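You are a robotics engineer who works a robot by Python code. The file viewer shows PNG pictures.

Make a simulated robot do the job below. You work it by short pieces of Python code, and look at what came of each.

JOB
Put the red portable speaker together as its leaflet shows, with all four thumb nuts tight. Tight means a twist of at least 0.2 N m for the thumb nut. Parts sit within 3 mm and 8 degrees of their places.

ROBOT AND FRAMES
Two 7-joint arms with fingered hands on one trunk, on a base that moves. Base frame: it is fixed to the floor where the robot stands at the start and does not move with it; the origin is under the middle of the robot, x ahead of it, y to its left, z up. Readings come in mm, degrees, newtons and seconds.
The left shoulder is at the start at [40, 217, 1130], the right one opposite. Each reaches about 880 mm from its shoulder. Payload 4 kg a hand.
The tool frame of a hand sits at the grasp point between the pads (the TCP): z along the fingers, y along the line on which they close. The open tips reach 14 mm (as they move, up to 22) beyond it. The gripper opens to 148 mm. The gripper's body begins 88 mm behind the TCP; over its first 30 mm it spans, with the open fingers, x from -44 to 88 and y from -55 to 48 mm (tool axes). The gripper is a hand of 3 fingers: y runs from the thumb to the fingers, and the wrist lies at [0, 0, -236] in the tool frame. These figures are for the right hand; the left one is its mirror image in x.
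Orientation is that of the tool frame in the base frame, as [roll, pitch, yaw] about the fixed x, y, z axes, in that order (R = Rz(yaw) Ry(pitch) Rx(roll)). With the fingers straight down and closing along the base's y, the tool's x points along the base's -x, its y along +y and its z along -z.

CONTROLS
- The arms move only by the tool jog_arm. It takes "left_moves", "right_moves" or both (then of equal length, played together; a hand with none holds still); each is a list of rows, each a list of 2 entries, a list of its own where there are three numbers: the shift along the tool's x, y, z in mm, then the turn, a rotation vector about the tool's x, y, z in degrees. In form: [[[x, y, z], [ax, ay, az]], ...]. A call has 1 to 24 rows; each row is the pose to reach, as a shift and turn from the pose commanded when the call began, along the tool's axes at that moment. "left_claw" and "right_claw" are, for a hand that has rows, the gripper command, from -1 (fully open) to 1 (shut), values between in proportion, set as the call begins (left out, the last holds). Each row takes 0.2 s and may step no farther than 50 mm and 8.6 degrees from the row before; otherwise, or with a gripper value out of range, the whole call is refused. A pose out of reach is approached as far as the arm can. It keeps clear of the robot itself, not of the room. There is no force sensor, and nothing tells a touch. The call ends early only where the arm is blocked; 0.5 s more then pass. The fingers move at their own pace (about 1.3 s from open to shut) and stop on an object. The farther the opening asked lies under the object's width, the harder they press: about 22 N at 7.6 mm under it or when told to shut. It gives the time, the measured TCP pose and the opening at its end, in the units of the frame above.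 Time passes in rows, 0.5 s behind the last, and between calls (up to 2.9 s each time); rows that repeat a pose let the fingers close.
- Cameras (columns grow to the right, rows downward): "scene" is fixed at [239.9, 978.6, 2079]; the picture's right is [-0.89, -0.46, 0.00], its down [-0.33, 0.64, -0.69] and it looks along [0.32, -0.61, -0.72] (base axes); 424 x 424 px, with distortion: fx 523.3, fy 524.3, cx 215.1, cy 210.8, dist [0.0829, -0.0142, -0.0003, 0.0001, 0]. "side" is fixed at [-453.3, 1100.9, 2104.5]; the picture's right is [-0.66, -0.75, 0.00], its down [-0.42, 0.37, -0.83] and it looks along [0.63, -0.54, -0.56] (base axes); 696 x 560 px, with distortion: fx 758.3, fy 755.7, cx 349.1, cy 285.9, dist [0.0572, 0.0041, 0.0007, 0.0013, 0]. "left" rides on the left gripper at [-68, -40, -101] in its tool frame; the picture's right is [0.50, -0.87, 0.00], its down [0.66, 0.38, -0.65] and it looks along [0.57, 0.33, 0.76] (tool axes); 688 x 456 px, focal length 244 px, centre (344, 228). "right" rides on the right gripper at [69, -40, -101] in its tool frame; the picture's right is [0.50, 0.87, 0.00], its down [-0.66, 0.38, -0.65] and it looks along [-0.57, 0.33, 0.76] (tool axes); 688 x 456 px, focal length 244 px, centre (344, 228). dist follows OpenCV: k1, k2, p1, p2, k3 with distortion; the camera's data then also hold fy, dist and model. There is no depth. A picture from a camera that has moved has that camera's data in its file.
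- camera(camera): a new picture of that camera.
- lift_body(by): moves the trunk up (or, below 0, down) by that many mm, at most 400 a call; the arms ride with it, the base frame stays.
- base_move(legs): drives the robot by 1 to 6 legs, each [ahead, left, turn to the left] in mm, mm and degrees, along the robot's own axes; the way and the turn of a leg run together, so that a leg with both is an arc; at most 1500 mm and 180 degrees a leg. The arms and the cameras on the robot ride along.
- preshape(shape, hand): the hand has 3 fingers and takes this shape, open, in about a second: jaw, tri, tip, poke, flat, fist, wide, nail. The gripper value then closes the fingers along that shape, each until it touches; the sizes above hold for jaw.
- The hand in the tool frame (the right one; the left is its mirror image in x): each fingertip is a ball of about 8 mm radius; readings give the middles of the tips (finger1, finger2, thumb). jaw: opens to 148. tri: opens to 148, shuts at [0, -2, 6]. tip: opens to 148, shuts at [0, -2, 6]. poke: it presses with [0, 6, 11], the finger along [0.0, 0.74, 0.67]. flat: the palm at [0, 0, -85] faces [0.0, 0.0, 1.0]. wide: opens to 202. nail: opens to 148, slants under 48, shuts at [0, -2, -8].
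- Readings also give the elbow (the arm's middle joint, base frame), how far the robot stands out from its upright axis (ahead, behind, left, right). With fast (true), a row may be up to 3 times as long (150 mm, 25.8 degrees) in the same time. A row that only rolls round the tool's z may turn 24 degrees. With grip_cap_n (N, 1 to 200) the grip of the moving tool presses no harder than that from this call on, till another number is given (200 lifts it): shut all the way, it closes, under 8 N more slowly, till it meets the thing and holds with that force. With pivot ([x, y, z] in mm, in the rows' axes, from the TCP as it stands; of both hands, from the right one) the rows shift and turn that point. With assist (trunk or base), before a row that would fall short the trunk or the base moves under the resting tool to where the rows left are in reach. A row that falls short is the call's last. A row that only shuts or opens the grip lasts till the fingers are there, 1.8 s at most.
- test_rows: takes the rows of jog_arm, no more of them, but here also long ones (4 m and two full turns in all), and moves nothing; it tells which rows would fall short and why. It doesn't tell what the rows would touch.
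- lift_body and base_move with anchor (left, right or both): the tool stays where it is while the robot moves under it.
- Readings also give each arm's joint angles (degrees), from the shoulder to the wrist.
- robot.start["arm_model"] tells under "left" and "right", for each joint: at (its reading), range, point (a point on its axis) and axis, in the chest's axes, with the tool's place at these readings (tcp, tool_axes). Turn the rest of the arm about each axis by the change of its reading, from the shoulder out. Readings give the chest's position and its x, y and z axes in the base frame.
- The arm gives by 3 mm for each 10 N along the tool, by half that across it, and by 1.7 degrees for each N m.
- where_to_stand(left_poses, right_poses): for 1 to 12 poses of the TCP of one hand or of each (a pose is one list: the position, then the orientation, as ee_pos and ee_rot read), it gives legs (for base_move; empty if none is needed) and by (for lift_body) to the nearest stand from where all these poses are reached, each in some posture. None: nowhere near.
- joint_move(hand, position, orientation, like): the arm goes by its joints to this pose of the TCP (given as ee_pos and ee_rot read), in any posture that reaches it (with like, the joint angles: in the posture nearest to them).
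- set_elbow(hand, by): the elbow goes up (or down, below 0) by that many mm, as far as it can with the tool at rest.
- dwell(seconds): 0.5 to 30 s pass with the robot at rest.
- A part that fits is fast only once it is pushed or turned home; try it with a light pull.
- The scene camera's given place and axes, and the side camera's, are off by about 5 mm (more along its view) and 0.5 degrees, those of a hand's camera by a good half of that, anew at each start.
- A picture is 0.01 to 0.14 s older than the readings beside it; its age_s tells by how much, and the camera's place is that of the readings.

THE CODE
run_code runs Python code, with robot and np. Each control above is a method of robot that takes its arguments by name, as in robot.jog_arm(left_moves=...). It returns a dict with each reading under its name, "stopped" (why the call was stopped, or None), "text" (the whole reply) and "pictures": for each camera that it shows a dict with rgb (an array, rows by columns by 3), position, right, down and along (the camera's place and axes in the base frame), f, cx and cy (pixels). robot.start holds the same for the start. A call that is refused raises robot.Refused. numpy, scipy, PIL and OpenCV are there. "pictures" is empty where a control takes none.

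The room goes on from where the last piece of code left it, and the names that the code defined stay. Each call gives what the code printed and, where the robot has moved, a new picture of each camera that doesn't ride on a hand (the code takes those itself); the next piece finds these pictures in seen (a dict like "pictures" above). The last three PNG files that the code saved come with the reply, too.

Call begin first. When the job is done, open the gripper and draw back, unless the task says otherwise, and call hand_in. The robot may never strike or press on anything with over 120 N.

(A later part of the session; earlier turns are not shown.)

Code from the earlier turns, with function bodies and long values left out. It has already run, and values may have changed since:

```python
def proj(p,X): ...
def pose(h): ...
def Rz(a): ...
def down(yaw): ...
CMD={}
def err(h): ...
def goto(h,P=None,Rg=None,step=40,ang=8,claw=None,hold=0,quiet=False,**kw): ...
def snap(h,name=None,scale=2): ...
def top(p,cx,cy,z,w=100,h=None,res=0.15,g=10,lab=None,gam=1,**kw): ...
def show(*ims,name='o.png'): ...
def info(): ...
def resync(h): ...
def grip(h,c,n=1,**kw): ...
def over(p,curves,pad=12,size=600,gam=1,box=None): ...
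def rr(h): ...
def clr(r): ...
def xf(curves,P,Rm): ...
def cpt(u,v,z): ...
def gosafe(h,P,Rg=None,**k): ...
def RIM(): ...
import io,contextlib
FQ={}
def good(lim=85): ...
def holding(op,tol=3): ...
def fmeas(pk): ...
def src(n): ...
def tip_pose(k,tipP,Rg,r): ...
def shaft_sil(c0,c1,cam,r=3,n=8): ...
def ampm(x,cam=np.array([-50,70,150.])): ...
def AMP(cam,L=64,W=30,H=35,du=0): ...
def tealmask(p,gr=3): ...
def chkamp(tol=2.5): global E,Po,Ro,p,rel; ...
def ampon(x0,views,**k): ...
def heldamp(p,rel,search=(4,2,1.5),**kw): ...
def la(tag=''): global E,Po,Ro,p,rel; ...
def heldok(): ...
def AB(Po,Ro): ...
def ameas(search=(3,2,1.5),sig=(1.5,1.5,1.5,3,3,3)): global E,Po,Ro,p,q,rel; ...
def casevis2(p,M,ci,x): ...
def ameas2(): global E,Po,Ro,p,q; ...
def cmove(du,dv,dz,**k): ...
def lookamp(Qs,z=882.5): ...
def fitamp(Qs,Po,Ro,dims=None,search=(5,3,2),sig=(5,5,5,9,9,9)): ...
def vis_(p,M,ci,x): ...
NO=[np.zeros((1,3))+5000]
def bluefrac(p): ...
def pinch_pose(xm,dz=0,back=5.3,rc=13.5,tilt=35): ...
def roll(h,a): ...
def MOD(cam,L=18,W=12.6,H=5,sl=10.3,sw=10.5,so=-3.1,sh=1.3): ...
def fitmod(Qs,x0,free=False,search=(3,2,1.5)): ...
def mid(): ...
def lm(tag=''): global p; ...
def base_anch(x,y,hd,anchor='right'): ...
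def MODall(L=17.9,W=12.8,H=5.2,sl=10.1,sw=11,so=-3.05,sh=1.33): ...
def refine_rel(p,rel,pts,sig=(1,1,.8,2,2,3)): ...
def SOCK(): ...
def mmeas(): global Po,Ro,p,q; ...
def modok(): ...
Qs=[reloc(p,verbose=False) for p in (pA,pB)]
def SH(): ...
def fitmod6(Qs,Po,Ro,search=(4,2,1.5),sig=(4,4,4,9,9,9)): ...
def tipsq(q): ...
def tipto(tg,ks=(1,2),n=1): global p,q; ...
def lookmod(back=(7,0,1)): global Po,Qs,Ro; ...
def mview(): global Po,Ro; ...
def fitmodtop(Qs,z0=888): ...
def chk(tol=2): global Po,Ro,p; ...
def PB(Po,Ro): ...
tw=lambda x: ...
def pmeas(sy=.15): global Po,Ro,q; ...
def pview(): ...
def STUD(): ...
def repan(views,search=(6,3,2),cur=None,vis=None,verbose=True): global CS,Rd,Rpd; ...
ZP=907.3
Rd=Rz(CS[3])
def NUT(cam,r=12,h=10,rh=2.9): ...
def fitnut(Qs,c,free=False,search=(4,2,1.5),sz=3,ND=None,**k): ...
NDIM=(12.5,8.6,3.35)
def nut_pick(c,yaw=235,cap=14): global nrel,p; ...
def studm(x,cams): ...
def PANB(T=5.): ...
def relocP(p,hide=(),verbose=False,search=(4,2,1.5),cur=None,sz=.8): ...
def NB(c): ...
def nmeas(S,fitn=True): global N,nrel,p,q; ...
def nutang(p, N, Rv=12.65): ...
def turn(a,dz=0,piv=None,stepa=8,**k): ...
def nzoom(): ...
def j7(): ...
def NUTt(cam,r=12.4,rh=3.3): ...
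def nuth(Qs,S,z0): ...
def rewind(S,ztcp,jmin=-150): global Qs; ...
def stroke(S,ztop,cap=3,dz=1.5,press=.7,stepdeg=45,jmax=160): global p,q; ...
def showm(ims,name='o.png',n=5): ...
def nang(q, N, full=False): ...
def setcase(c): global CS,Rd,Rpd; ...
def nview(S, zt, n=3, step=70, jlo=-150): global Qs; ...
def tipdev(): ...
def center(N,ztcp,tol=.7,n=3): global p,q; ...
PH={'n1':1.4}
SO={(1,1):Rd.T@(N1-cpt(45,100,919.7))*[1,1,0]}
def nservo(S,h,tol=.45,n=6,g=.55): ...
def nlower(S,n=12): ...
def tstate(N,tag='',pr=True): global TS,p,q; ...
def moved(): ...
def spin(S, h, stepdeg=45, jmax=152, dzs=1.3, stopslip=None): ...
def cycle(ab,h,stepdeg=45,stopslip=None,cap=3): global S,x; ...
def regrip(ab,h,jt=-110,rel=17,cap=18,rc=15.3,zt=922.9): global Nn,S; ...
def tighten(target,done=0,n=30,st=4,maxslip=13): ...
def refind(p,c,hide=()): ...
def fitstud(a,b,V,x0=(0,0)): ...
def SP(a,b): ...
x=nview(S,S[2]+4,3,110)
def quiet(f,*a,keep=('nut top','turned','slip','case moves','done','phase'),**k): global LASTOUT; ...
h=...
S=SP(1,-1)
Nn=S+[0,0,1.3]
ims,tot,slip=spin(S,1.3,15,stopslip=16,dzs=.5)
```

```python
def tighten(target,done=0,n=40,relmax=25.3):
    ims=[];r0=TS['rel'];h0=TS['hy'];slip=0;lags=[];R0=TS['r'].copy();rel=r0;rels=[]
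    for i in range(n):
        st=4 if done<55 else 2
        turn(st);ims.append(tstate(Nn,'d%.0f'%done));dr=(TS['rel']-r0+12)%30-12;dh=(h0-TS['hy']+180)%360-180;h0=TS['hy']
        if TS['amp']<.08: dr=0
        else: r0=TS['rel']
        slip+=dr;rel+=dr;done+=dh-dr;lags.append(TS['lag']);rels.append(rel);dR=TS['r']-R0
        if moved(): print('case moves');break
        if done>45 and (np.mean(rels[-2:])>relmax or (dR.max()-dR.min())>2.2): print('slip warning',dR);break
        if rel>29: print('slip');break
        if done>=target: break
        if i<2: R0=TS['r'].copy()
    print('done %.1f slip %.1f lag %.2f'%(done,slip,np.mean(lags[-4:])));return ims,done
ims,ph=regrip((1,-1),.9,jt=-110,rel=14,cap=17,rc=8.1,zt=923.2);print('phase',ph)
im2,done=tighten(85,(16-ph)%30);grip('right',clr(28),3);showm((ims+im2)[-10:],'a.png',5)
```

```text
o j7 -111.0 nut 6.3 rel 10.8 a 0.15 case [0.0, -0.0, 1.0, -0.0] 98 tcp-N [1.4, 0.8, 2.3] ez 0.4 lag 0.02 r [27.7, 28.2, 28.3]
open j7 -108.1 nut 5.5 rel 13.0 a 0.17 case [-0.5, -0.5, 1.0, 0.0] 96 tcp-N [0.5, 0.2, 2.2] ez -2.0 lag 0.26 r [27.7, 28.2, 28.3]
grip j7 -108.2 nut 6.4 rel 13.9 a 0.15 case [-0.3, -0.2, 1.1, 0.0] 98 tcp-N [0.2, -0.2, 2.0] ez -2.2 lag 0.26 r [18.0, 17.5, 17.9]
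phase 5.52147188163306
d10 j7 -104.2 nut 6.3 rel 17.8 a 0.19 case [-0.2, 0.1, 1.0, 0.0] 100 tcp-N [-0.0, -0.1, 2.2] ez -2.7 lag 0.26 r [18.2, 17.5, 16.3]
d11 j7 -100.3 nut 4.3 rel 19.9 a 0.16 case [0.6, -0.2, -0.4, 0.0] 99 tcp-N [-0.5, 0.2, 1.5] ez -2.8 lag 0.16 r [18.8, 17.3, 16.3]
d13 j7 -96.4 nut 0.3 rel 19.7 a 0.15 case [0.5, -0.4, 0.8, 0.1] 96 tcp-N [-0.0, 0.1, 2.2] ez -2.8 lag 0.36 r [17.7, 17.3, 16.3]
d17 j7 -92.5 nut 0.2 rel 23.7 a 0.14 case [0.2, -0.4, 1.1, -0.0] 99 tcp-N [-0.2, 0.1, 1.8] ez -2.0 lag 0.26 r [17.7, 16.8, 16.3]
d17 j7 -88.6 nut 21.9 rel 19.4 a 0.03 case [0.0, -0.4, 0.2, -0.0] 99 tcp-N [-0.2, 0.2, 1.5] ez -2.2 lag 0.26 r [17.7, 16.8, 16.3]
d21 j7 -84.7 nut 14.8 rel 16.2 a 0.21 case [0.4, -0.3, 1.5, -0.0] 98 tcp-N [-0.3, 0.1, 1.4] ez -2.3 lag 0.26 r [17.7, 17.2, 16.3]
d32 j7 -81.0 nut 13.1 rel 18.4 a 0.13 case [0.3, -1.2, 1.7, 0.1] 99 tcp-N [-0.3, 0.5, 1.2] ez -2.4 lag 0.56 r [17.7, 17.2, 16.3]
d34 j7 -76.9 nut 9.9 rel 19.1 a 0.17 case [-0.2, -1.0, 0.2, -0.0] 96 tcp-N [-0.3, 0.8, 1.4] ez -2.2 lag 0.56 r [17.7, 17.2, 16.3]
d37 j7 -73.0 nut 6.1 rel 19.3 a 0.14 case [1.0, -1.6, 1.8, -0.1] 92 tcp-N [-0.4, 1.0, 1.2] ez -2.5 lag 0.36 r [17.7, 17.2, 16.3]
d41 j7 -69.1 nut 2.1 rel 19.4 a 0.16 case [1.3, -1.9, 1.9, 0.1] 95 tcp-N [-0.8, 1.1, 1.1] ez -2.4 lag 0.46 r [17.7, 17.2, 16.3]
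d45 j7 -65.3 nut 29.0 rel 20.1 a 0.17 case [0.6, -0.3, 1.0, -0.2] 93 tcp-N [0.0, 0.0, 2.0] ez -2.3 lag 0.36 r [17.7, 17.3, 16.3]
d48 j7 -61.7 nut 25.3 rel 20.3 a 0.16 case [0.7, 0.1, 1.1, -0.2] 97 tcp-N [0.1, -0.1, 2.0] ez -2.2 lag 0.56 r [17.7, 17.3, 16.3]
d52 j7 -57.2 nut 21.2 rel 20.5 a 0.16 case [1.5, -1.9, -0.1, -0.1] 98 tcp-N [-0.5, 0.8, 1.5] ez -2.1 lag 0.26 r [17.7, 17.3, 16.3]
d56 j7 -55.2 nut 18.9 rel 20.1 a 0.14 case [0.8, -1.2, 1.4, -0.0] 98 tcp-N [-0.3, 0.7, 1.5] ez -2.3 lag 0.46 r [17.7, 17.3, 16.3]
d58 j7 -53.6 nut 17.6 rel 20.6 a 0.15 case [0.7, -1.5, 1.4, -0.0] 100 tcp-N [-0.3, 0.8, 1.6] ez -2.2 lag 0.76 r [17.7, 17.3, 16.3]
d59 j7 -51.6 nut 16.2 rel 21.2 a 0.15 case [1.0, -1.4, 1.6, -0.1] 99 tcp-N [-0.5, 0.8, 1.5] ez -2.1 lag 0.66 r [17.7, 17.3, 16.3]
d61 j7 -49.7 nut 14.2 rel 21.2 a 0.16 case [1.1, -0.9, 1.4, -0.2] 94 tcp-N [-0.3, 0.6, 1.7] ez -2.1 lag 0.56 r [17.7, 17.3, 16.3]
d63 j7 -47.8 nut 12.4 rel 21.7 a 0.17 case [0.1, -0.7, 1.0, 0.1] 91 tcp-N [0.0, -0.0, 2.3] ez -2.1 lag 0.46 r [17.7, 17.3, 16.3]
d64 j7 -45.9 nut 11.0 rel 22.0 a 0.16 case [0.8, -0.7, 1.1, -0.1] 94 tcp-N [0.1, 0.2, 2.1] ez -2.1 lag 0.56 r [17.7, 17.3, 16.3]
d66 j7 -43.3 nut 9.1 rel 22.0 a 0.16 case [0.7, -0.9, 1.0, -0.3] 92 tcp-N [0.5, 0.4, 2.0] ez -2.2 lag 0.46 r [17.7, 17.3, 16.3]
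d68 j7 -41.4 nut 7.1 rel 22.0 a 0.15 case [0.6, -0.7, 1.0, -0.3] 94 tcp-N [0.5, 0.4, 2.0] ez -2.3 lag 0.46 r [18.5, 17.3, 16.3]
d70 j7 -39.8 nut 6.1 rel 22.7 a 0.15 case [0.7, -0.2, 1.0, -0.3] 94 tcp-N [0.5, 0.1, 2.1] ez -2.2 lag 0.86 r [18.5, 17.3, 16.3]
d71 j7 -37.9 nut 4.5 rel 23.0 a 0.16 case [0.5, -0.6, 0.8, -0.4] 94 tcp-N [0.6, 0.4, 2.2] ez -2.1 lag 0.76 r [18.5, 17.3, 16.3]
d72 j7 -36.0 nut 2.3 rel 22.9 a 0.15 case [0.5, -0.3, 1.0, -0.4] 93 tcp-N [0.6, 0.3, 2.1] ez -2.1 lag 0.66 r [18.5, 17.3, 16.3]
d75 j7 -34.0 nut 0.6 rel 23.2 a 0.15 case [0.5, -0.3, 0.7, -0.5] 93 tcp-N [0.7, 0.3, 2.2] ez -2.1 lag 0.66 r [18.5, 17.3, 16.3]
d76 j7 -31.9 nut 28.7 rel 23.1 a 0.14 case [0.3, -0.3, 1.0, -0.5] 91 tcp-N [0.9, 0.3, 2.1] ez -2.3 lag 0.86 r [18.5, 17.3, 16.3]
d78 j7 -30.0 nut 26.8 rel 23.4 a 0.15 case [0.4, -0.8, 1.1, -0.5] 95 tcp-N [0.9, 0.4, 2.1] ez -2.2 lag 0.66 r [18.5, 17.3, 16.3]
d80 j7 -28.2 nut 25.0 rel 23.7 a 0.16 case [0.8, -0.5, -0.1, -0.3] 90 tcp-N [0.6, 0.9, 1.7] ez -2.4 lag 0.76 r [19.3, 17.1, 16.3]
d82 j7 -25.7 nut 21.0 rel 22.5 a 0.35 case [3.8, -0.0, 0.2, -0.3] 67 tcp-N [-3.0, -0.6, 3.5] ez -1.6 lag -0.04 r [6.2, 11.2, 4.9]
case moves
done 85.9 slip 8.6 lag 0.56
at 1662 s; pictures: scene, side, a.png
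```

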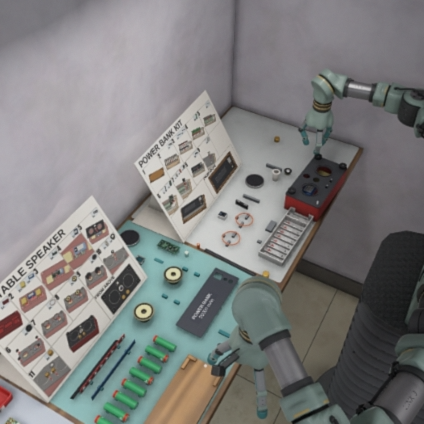

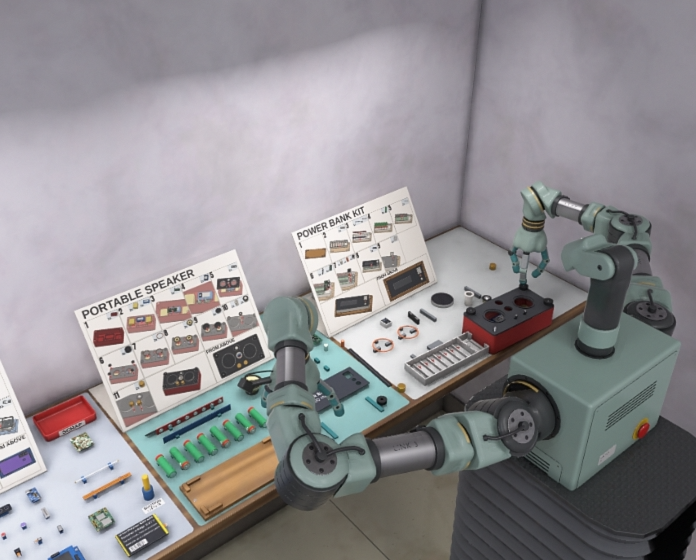

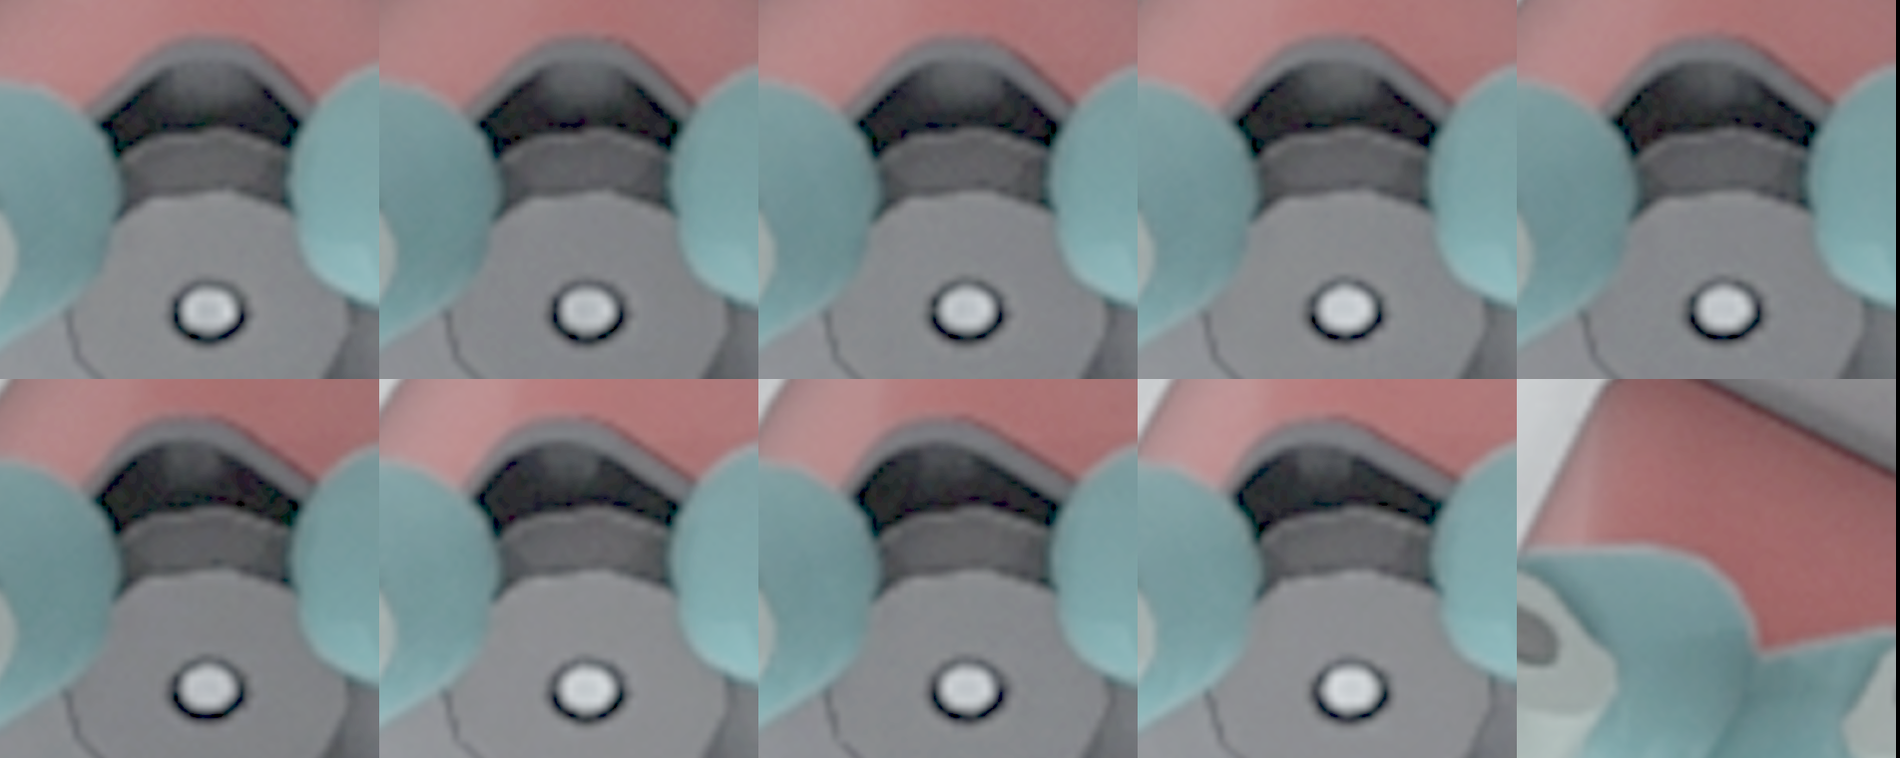

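```python
goto('right',CMD['right'][0]+[0,0,24],step=4);goto('right',CMD['right'][0]+[0,0,40],claw=clr(50))
gosafe('right',[525,-270,995],down(180),claw=clr(70))
p=snap('right');tealmask(p);pA=p
gosafe('right',[560,-150,995],down(200),claw=clr(70));pB=snap('right')
show(top(pA,535,-300,ZP,380,220,res=.35,g=20,gam=.6),top(pB,530,-110,862,320,200,res=.4,g=20,gam=.8),name='a.png');show(pA['rgb'],pB['rgb'],name='b.png')
```

```text
at 1672 s; pictures: scene, side, a.png, b.png
```

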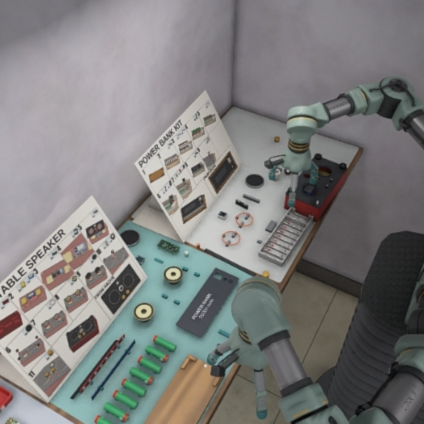

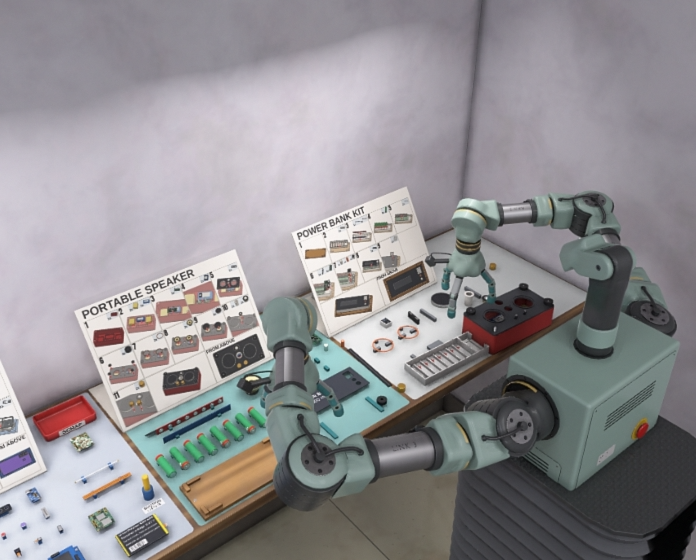

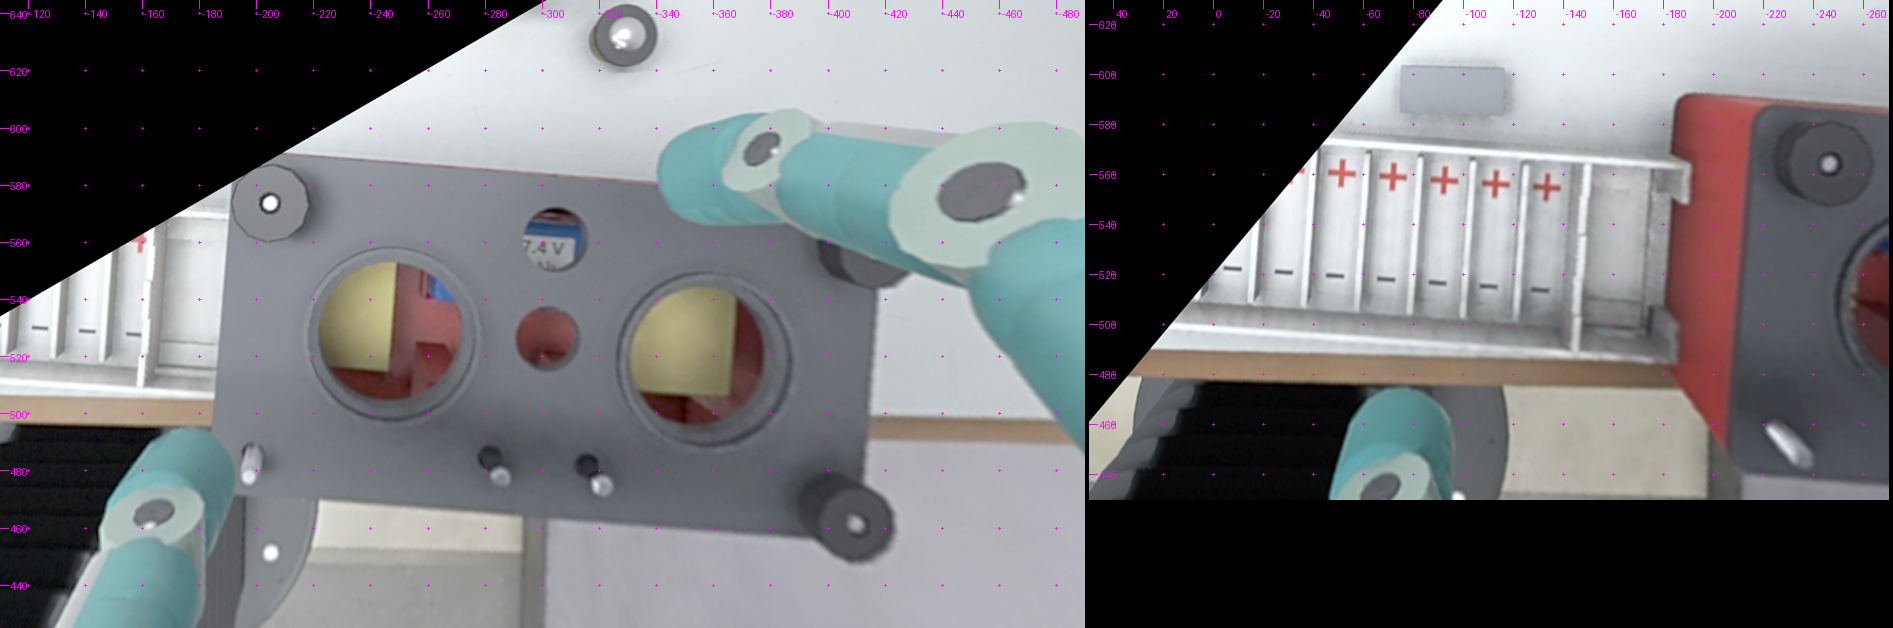

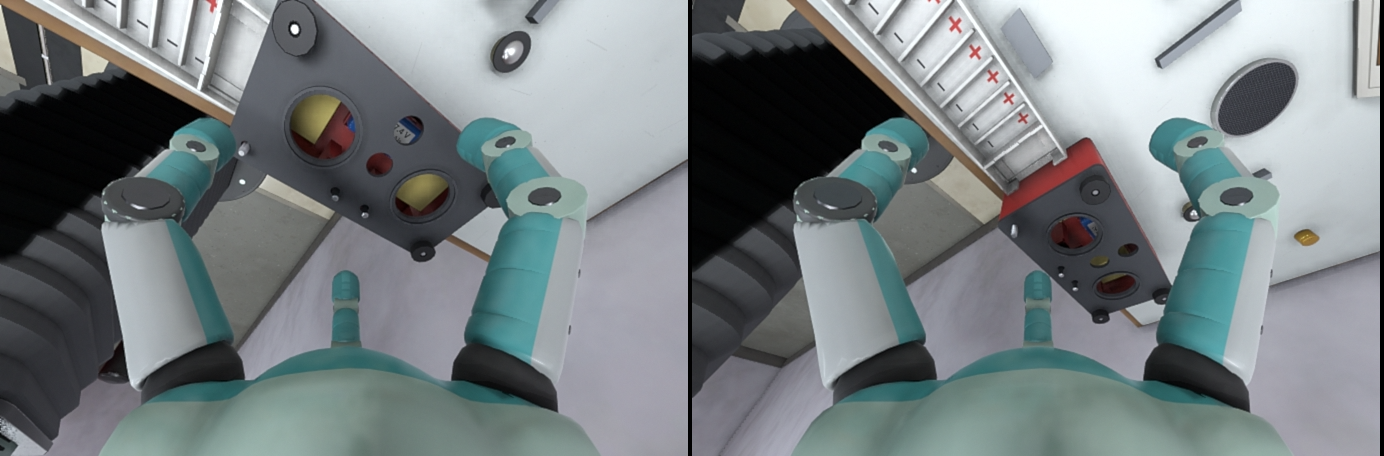

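```python
q=refind(pA,[523.5,-301.5,-4.2]);S=SP(1,-1);print(S)
gosafe('right',[S[0],S[1],975],down(200),claw=clr(28));goto('right',[S[0],S[1],945]);p=snap('right');q=relocP(p,[NB(S)]);print(q['case'],FQ['in']);good(80)
goto('right',[S[0],S[1],926.5],step=6)
x=nview(S,S[2]+.8,3,110);Nn=SP(1,-1)+(x-S)*[1,1,0]+[0,0,.7]
turn(-100,0,None,stepa=23)
center(Nn,923.6);grip('right',1,3,grip_cap_n=7);tstate(Nn,'g')
P0=CMD['right'][0].copy();goto('right',P0+[8,-20,-.3],step=4);print(tipdev()[1],err('right'))
if tipdev()[1].min()>14:
    goto('right',P0+[33,-47,-.3],Rz(4)@CMD['right'][1],step=4);print(tipdev()[1],err('right'))
if tipdev()[1].min()>14: grip('right',clr(28),3)
goto('right',CMD['right'][0]+[0,0,24],step=6)
gosafe('right',[550,-320,985],down(180),claw=clr(70))
p=snap('right');show(top(p,545,-330,ZP,380,220,res=.35,g=20,gam=.6),name='a.png')
```

```text
[ 523.4 -301.6  906.8   -4.7] fit [523.42, -301.65, 906.81, -4.66] n [145] med 0.16 in 91%
[ 559.4 -405.2  919.7]
[ 523.9 -302.2  907.2   -4.6] 99.0
nut top - stud [0.31, -0.14, 0.98] [55, 61, 60] med 0.35 in 89%
phase 27.6 [(27.1, 0.17), (28.4, 0.153), (27.6, 0.14)] case [ 523.4 -302.4  907.6   -4.8] j7 89.7
g j7 -7.5 nut 26.8 rel 1.8 a 0.13 case [-0.6, 0.8, 1.3, -0.0] 93 tcp-N [0.8, -0.4, 3.8] ez -1.9 lag 0.20 r [18.4, 19.8, 17.9]
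[18.4 21.  17.2] (array([-0.5,  1.8, -2.5]), array([0.4, 0.3, 0.1]))
[18.9 20.3 16.4] (array([ 0. ,  0.5, -2.2]), array([ 0. ,  0.2, -0.1]))
goto err [-0.3 -1.3 -3.7] [-0.1  0.1 -0. ]
goto err [-0.8 -0.2 -3.6] [-0.1 -0.   0.2]
at 1695 s; pictures: scene, side, a.png
```

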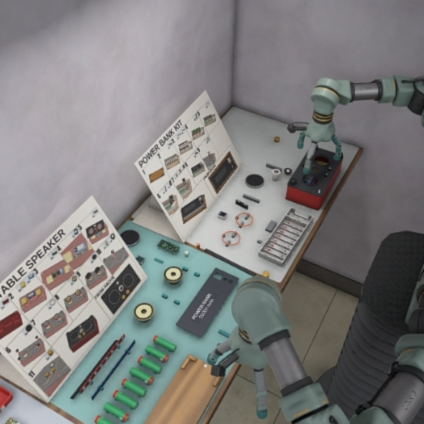

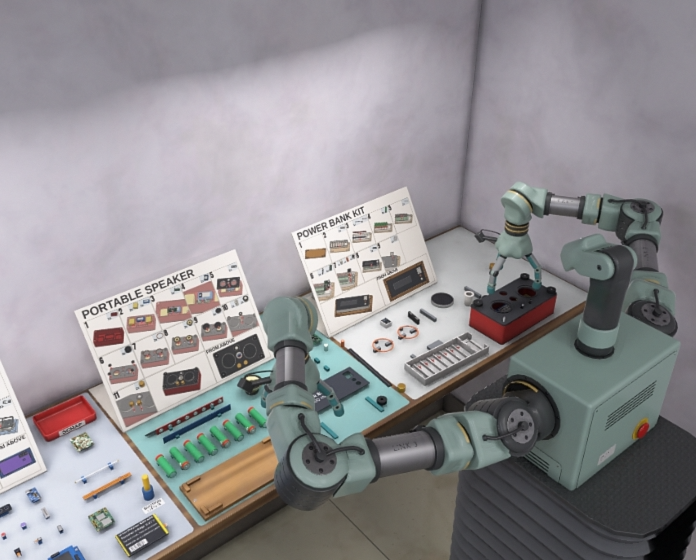

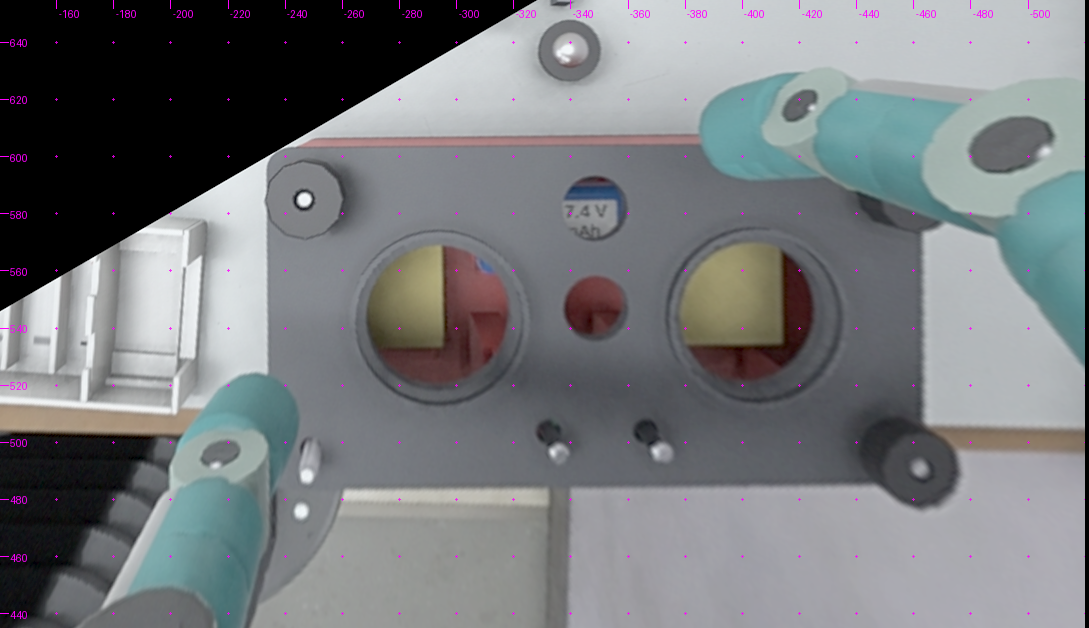

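```python
PH.update(n2=25.5,n3=27.6)
q=refind(p,[544.3,-348.7,.4]);S=cpt(-45,100,919.7);V=[]
for P,yw in [(S+[15,-10,42],170),(S+[-8,-18,42],240),(S+[-5,15,42],90)]:
    gosafe('right',P,down(yw),claw=clr(40));p=snap('right');v=relocP(p,[NB(SP(1,1))]);tealmask(v);V.append(v);print(v['case'],FQ['in'])
SO[(-1,1)],ims=fitstud(-1,1,V);print(SO);showm(ims,'b.png',4);setcase(np.mean([v['case'] for v in V],0))
gosafe('right',[560,-150,985],down(200),claw=clr(40));gosafe('right',[525,150,905],down(240),claw=clr(40));pA=snap('right')
gosafe('right',[525,160,895],down(150),claw=clr(40));pB=snap('right')
show(top(pA,525,160,854.3,90,res=.12,g=10,gam=.7),top(pB,525,160,854.3,90,res=.12,g=10,gam=.7),name='a.png');info()
```

```text
[ 544.2 -348.5  907.1    0.4] fit [544.17, -348.49, 907.14, 0.42] n [128] med 0.12 in 99%
[ 545.2 -349.   907.5    0.4] 96.0
[ 544.9 -349.3  907.2    0.5] 97.0
[ 544.4 -349.1  907.5    0.4] 96.0
fit [-0.66, -0.83] n [22, 23, 23] med 0.28 in 93%
{(1, 1): array([-0.9, -0.2,  0. ]), (-1, -1): array([-0.4, -0.4,  0. ]), (1, -1): array([-0.7, -0.3,  0. ]), (-1, 1): array([-0.7, -0.8,  0. ])}
goto err [-3.  -0.3 -3.1] [-0.2 -0.1 -0.1]
goto err [-3.6  0.5 -3. ] [-0.5 -0.   0.1]
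goto err [-1.5 -0.8 -3.3] [-0.  -0.   0.2]
left [400.7, 502.2, 1088.4] [179.1, -0.1, -81.0] q [143.1, 76.5, -117.8, 112.8, -122.3, 138.9, -6.5] el [173.1, 633.4, 1234.7] open 147.6
right [523.9, 159.9, 892.1] [179.9, 0.1, -29.9] q [90.5, -1.5, -94.8, 80.9, -120.9, 103.0, -10.7] el [447.9, -113.5, 1151.4] open 64.2
[46.7, 69.7, -0.6] [584.0, 276.0, 640.0, 276.0] [51.8, 74.2, 1150.9]
at 1715 s; pictures: scene, side, b.png, a.png
```

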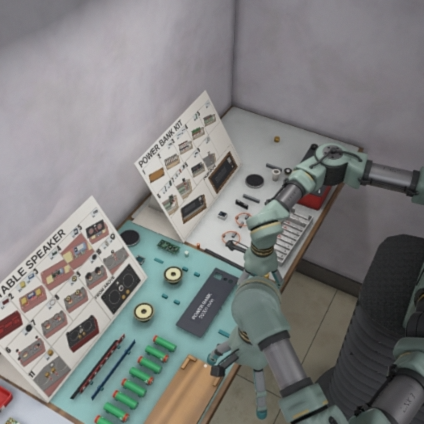

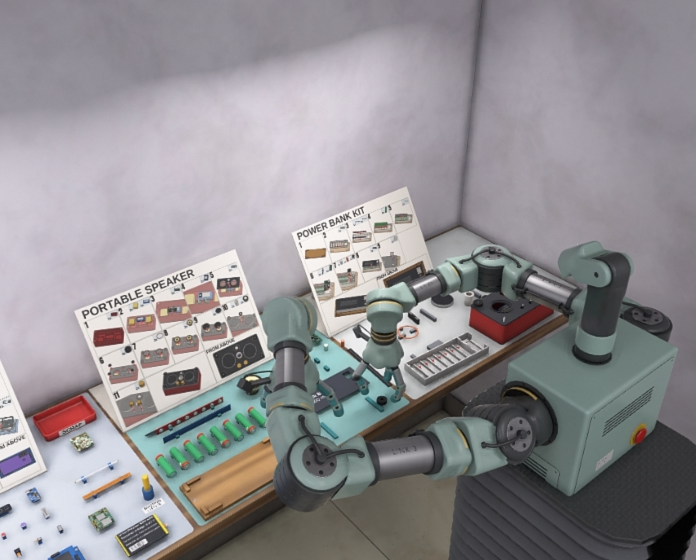

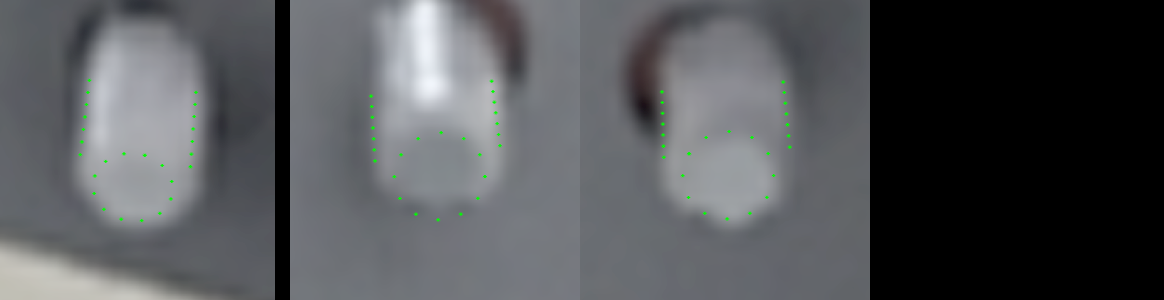

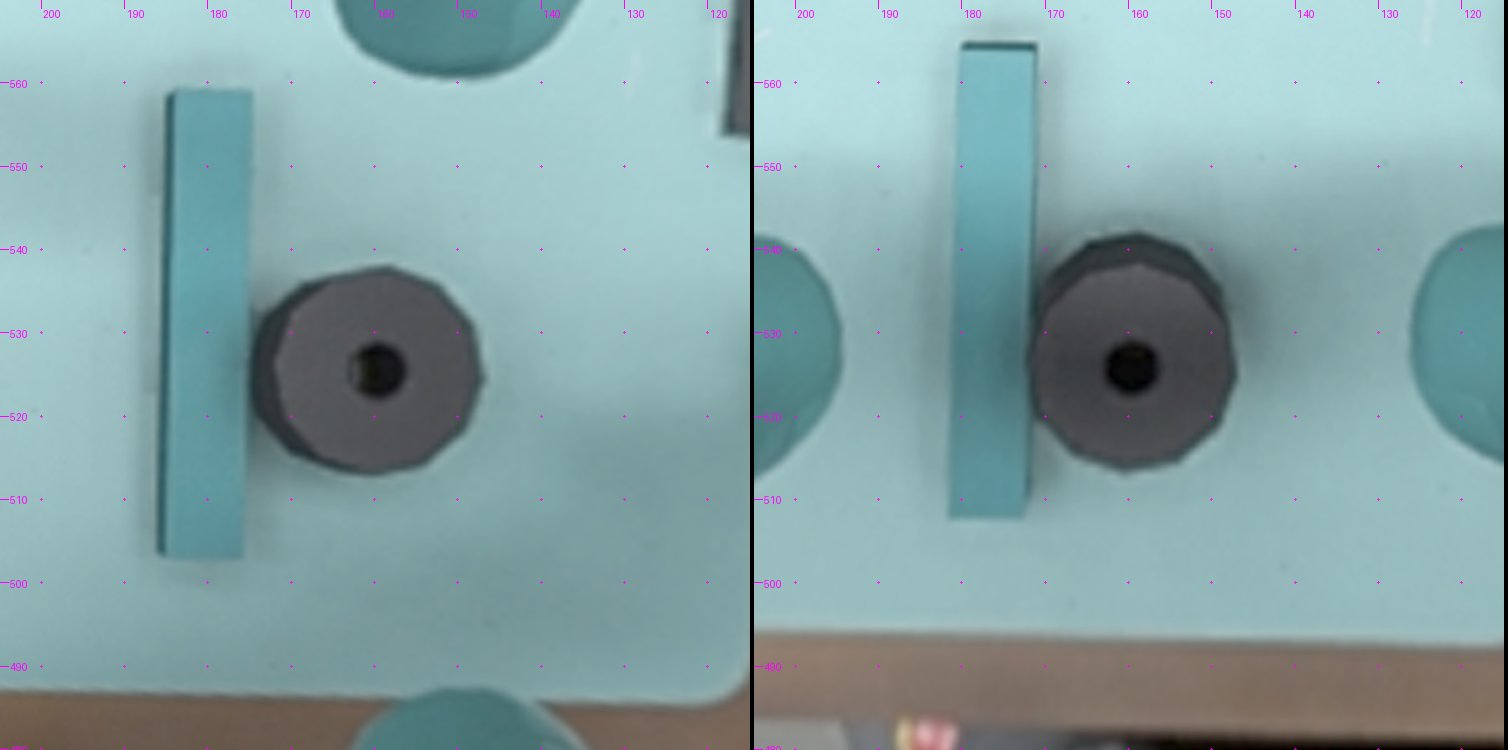

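```python
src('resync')
def gotoz(P,Rg=None,tol=.7,n=3,**k):
    # closed loop on the readings
    P=np.array(P,float);goto('right',P-err('right')[0],Rg,quiet=True,**k)
    for i in range(n):
        d=P-pose('right')[0]
        if np.abs(d).max()<tol: break
        goto('right',CMD['right'][0]+d*.6,quiet=True)
    return pose('right')[0]-P
resync('right');gosafe('right',[525.4,158.5,880],down(240),claw=clr(26));grip('right',clr(26),2,grip_cap_n=12);print(err('right'))
p=snap('right');x,ims=fitnut([p],np.array([525.4,159.5,854.3]),sz=.3,search=(6,3,2));good(80)
print(gotoz([x[0],x[1]-.7,863],step=8));print(gotoz([x[0],x[1]-.7,858.2],step=4))
p=snap('right');x,ims=fitnut([p],x,sz=.5,search=(3,2));print(x-p['T'][0])
grip('right',1,3,grip_cap_n=12);print(rr('right'),err('right')[0])
goto('right',CMD['right'][0]+[0,0,12],step=4);p=snap('right')
P,Rt=p['T'];x,ims=fitnut([p],P+Rt@[0,0,3.7],sz=1,search=(3,2,1.5));nrel=Rt.T@(x-P);print('nrel',nrel,rr('right')[0])
show(over(p,xf(NUT(p['position']-x,*NDIM),x,np.eye(3)),box=(344,185,50),size=700,gam=.5),name='a.png')
```

```text
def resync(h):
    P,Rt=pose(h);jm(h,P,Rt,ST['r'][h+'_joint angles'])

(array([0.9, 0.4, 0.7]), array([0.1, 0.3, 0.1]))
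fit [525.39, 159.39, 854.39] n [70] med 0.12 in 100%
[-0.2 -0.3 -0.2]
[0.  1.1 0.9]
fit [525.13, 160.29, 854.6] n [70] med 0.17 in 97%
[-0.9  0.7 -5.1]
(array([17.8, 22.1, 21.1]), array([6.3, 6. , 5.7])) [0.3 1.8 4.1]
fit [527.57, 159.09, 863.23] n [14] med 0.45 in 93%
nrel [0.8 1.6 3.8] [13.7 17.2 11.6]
at 1726 s; pictures: scene, side, a.png
```

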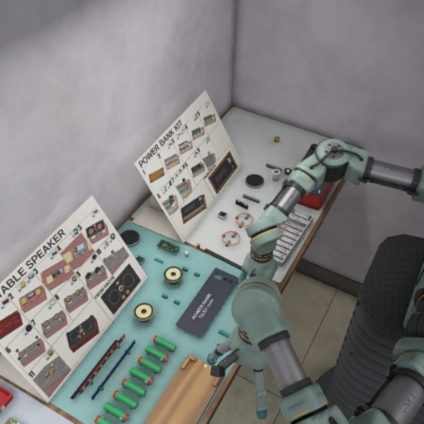

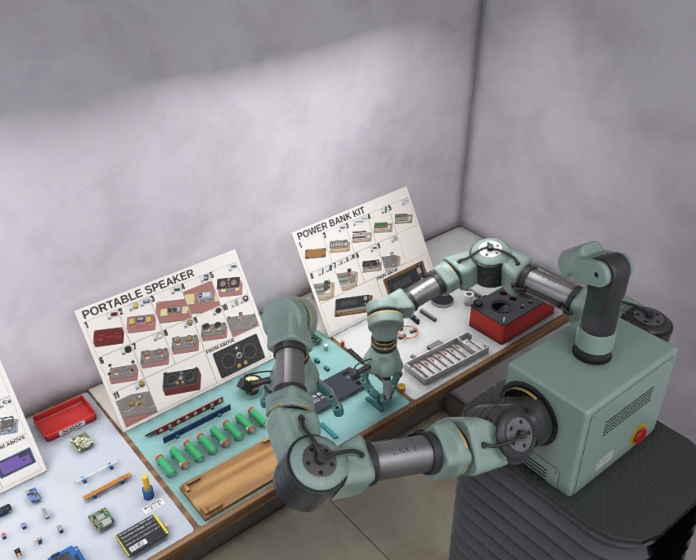

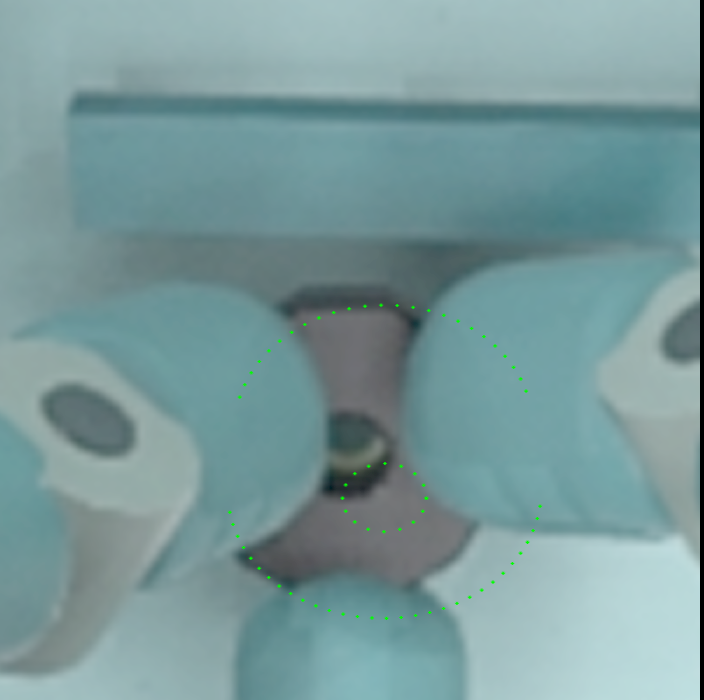

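```python
print(tipdev(),pose('right')[0],err('right'))
pl=snap('left')
c=proj(pl,np.array([525,158,855.]));print(c)
show(over(p,NO,box=(344,180,45),size=640,gam=.5),over(seen['side'],NO,box=(384,398,25),size=640,gam=.7),over(pl,NO,box=(c[0],c[1],40),size=640,gam=.6),name='a.png')
```

```text
(array([-0.6,  0.4,  0.5]), array([13.7, 17.2, 11.6]), array([4.1, 4. , 3.7])) [525.9 158.5 867.8] (array([-0.2, -0.8,  0.8]), array([ 0. ,  0.2, -0.1]))
[468.  251.2]
at 1726 s; pictures: a.png
```

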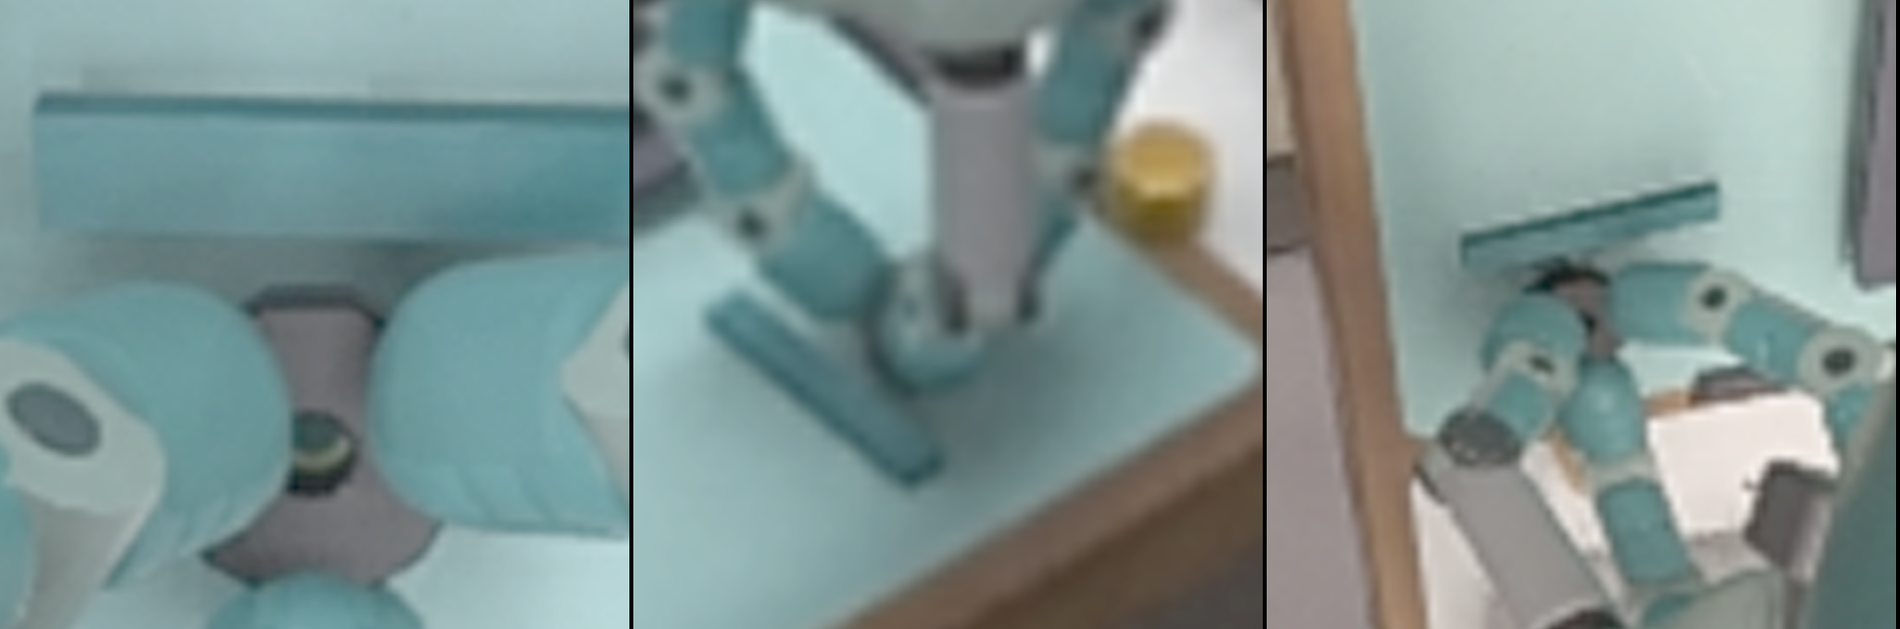

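```python
goto('right',CMD['right'][0]+[0,-13,-2],step=3);p1=snap('right');print(tipdev(),err('right')[0])
goto('right',CMD['right'][0]+[0,0,-2.5],step=2);p2=snap('right');print(tipdev(),err('right')[0])
grip('right',clr(28),3);goto('right',CMD['right'][0]+[0,0,15]);p=snap('right')
show(*[over(k,NO,box=(344,175,55),size=600,gam=.5) for k in(p1,p2,p)],name='a.png');show(top(p,525,148,854.3,80,res=.12,g=10,gam=.7),name='b.png')
```

```text
(array([-0.6,  0.4,  0.5]), array([13.7, 17.2, 11.6]), array([4.1, 4. , 3.7])) [ 1.5 -0.5  0.4]
(array([-0.6,  0.4,  0.5]), array([13.7, 17.2, 11.6]), array([4.1, 4. , 3.7])) [ 1.1 -0.5  2.4]
at 1730 s; pictures: scene, side, a.png, b.png
```

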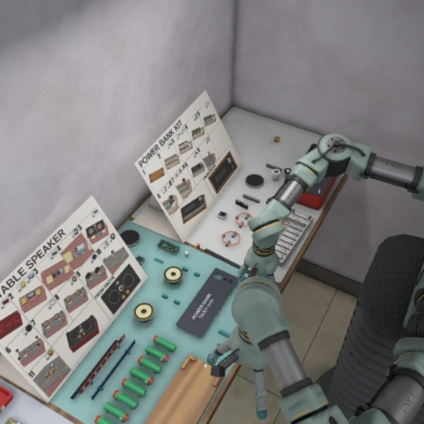

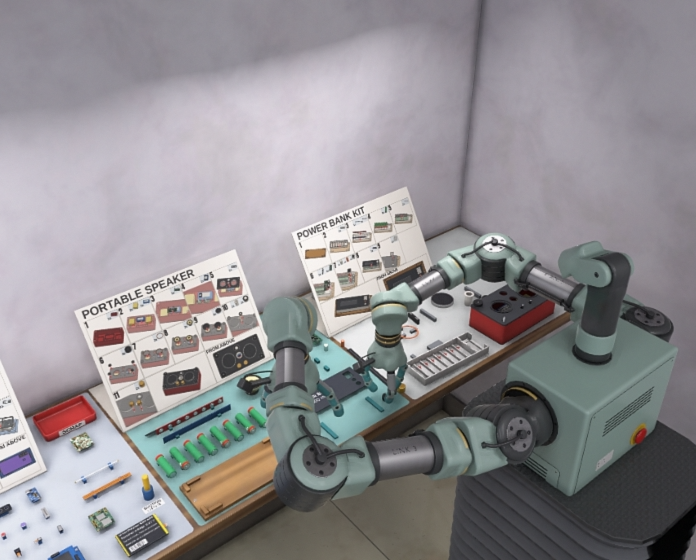

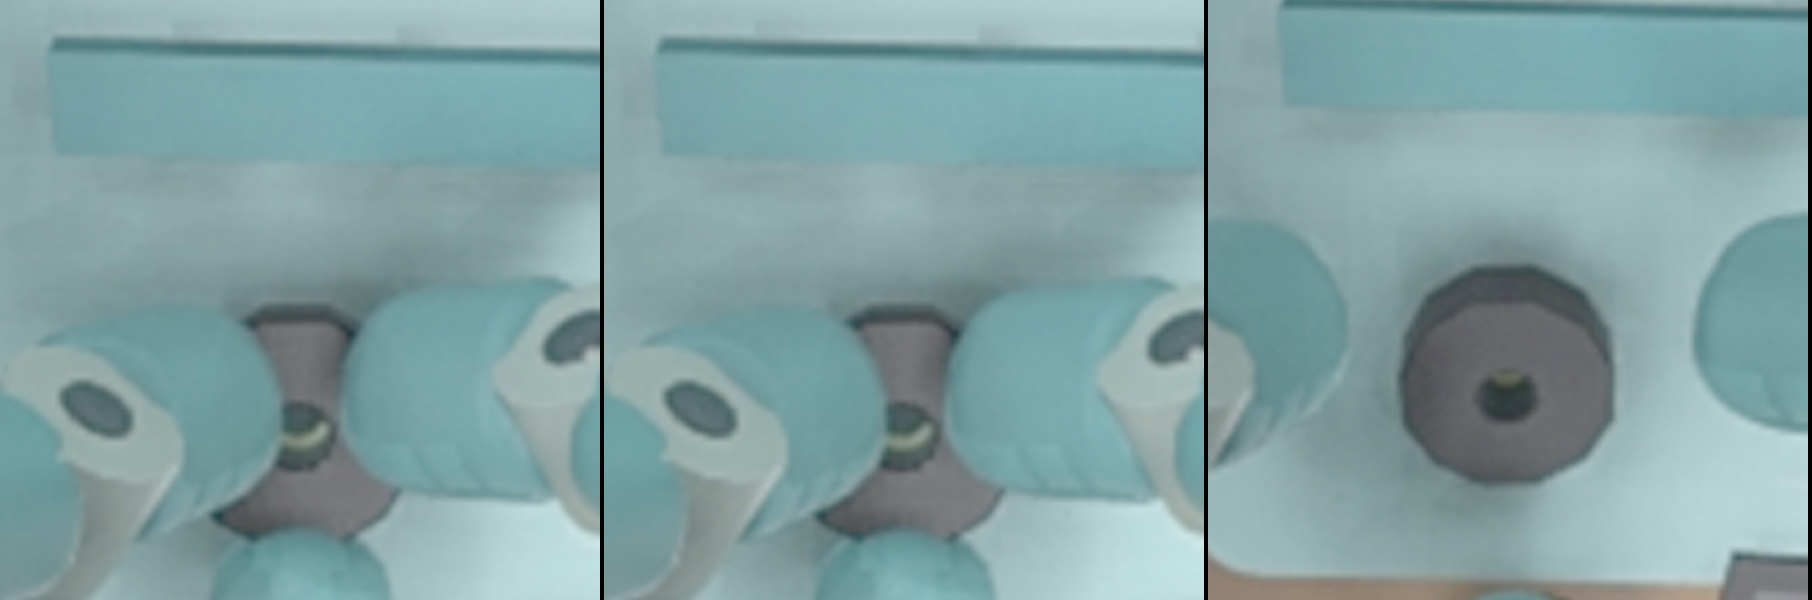

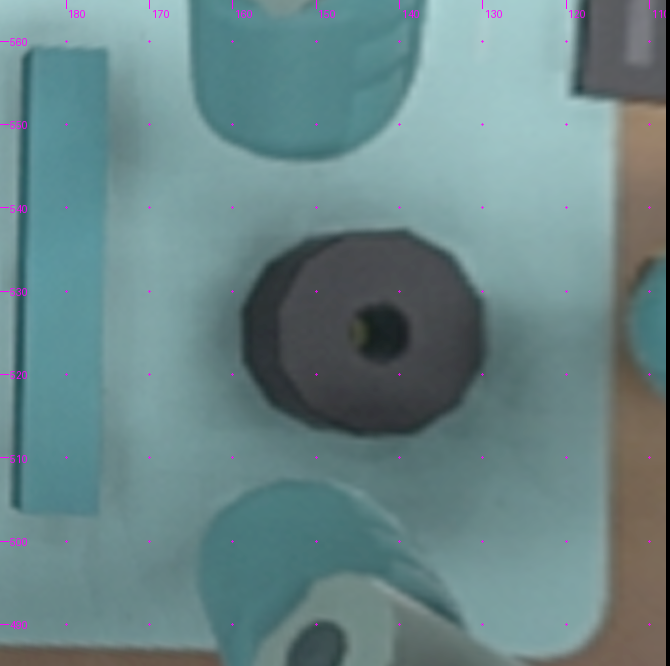

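```python
def nut_pick(c,yaw=235,cap=12,ro=26):
    global nrel,p
    gosafe('right',[c[0],c[1],880],down(yaw),claw=clr(ro));grip('right',clr(ro),2,grip_cap_n=cap)
    p=snap('right');x,ims=fitnut([p],np.array([c[0],c[1],854.3]),sz=.3,search=(6,3,2));good(85)
    gotoz([x[0],x[1],863],step=8);print(gotoz([x[0],x[1],857.5],step=4))
    p=snap('right');x,ims=fitnut([p],x,sz=.5,search=(3,2));d=x[:2]-p['T'][0][:2];print('off',d,'z',p['T'][0][2],err('right')[0])
    if np.linalg.norm(d)>.9: goto('right',CMD['right'][0]+[d[0]*.7,d[1]*.7,0])
    grip('right',1,3,grip_cap_n=cap);print(rr('right'),err('right')[0])
    goto('right',CMD['right'][0]+[0,0,12],step=4);p=snap('right')
    P,Rt=p['T'];x,ims=fitnut([p],P+Rt@[0,0,3.3],sz=1,search=(3,2,1.5));nrel=Rt.T@(x-P);print('nrel',nrel,rr('right')[0])
    return over(p,xf(NUT(p['position']-x,*NDIM),x,np.eye(3)),box=(344,185,50),size=700,gam=.5)
im=nut_pick([525,142.2],yaw=250)
show(im,name='a.png')
if not(17<tipdev()[1].mean()<20.5 and FQ['in']>90): raise RuntimeError('grip')
gosafe('right',CMD['right'][0]*[1,1,0]+[0,0,958],step=25)
S=SP(-1,1)
gosafe('right',[590,-100,958],down(250),step=30);gosafe('right',S+[0,0,36],down(245),step=25);goto('right',S+[0,0,30]);info()
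im2=nmeas(S);show(im,im2,p['rgb'],name='a.png')
```

```text
fit [524.29, 142.68, 854.39] n [70] med 0.17 in 91%
[-0.7  0.1 -0.4]
fit [524.72, 142.61, 854.43] n [61] med 0.18 in 100%
off [ 0.8 -0.7] z 857.480114731075 [-0.3 -0.2 -0.4]
(array([17.1, 18.4, 18. ]), array([5.8, 6. , 6.3])) [ 0.3  0.3 -1. ]
fit [523.85, 142.68, 866.88] n [38] med 0.26 in 95%
nrel [-0.4 -0.5  2.6] [17.1 18.4 18. ]
left [400.6, 500.8, 1087.9] [179.1, 0.0, -81.0] q [143.1, 76.6, -117.9, 112.6, -122.4, 138.7, -6.8] el [173.5, 633.2, 1233.6] open 147.6
right [499.4, -250.5, 951.6] [-179.9, 0.3, 65.2] q [113.8, 56.3, -116.2, 109.7, -109.0, 96.2, -135.5] el [292.2, -436.8, 1229.9] open 22.7
[46.8, 69.7, -0.6] [510.0, 276.0, 638.0, 581.0] [52.0, 71.6, 1150.8]
nut-stud [0.52, -0.55, 28.43] nrel [-0.6 -0.1  2.6] [35] med 0.29 in 91% case [ 544.7 -348.8  907.1    0.4] [86] med 0.09 in 99% err [ 0.9 -0.2  1.9] [16.9 17.7 18.1]
at 1749 s; pictures: scene, side, a.png
```

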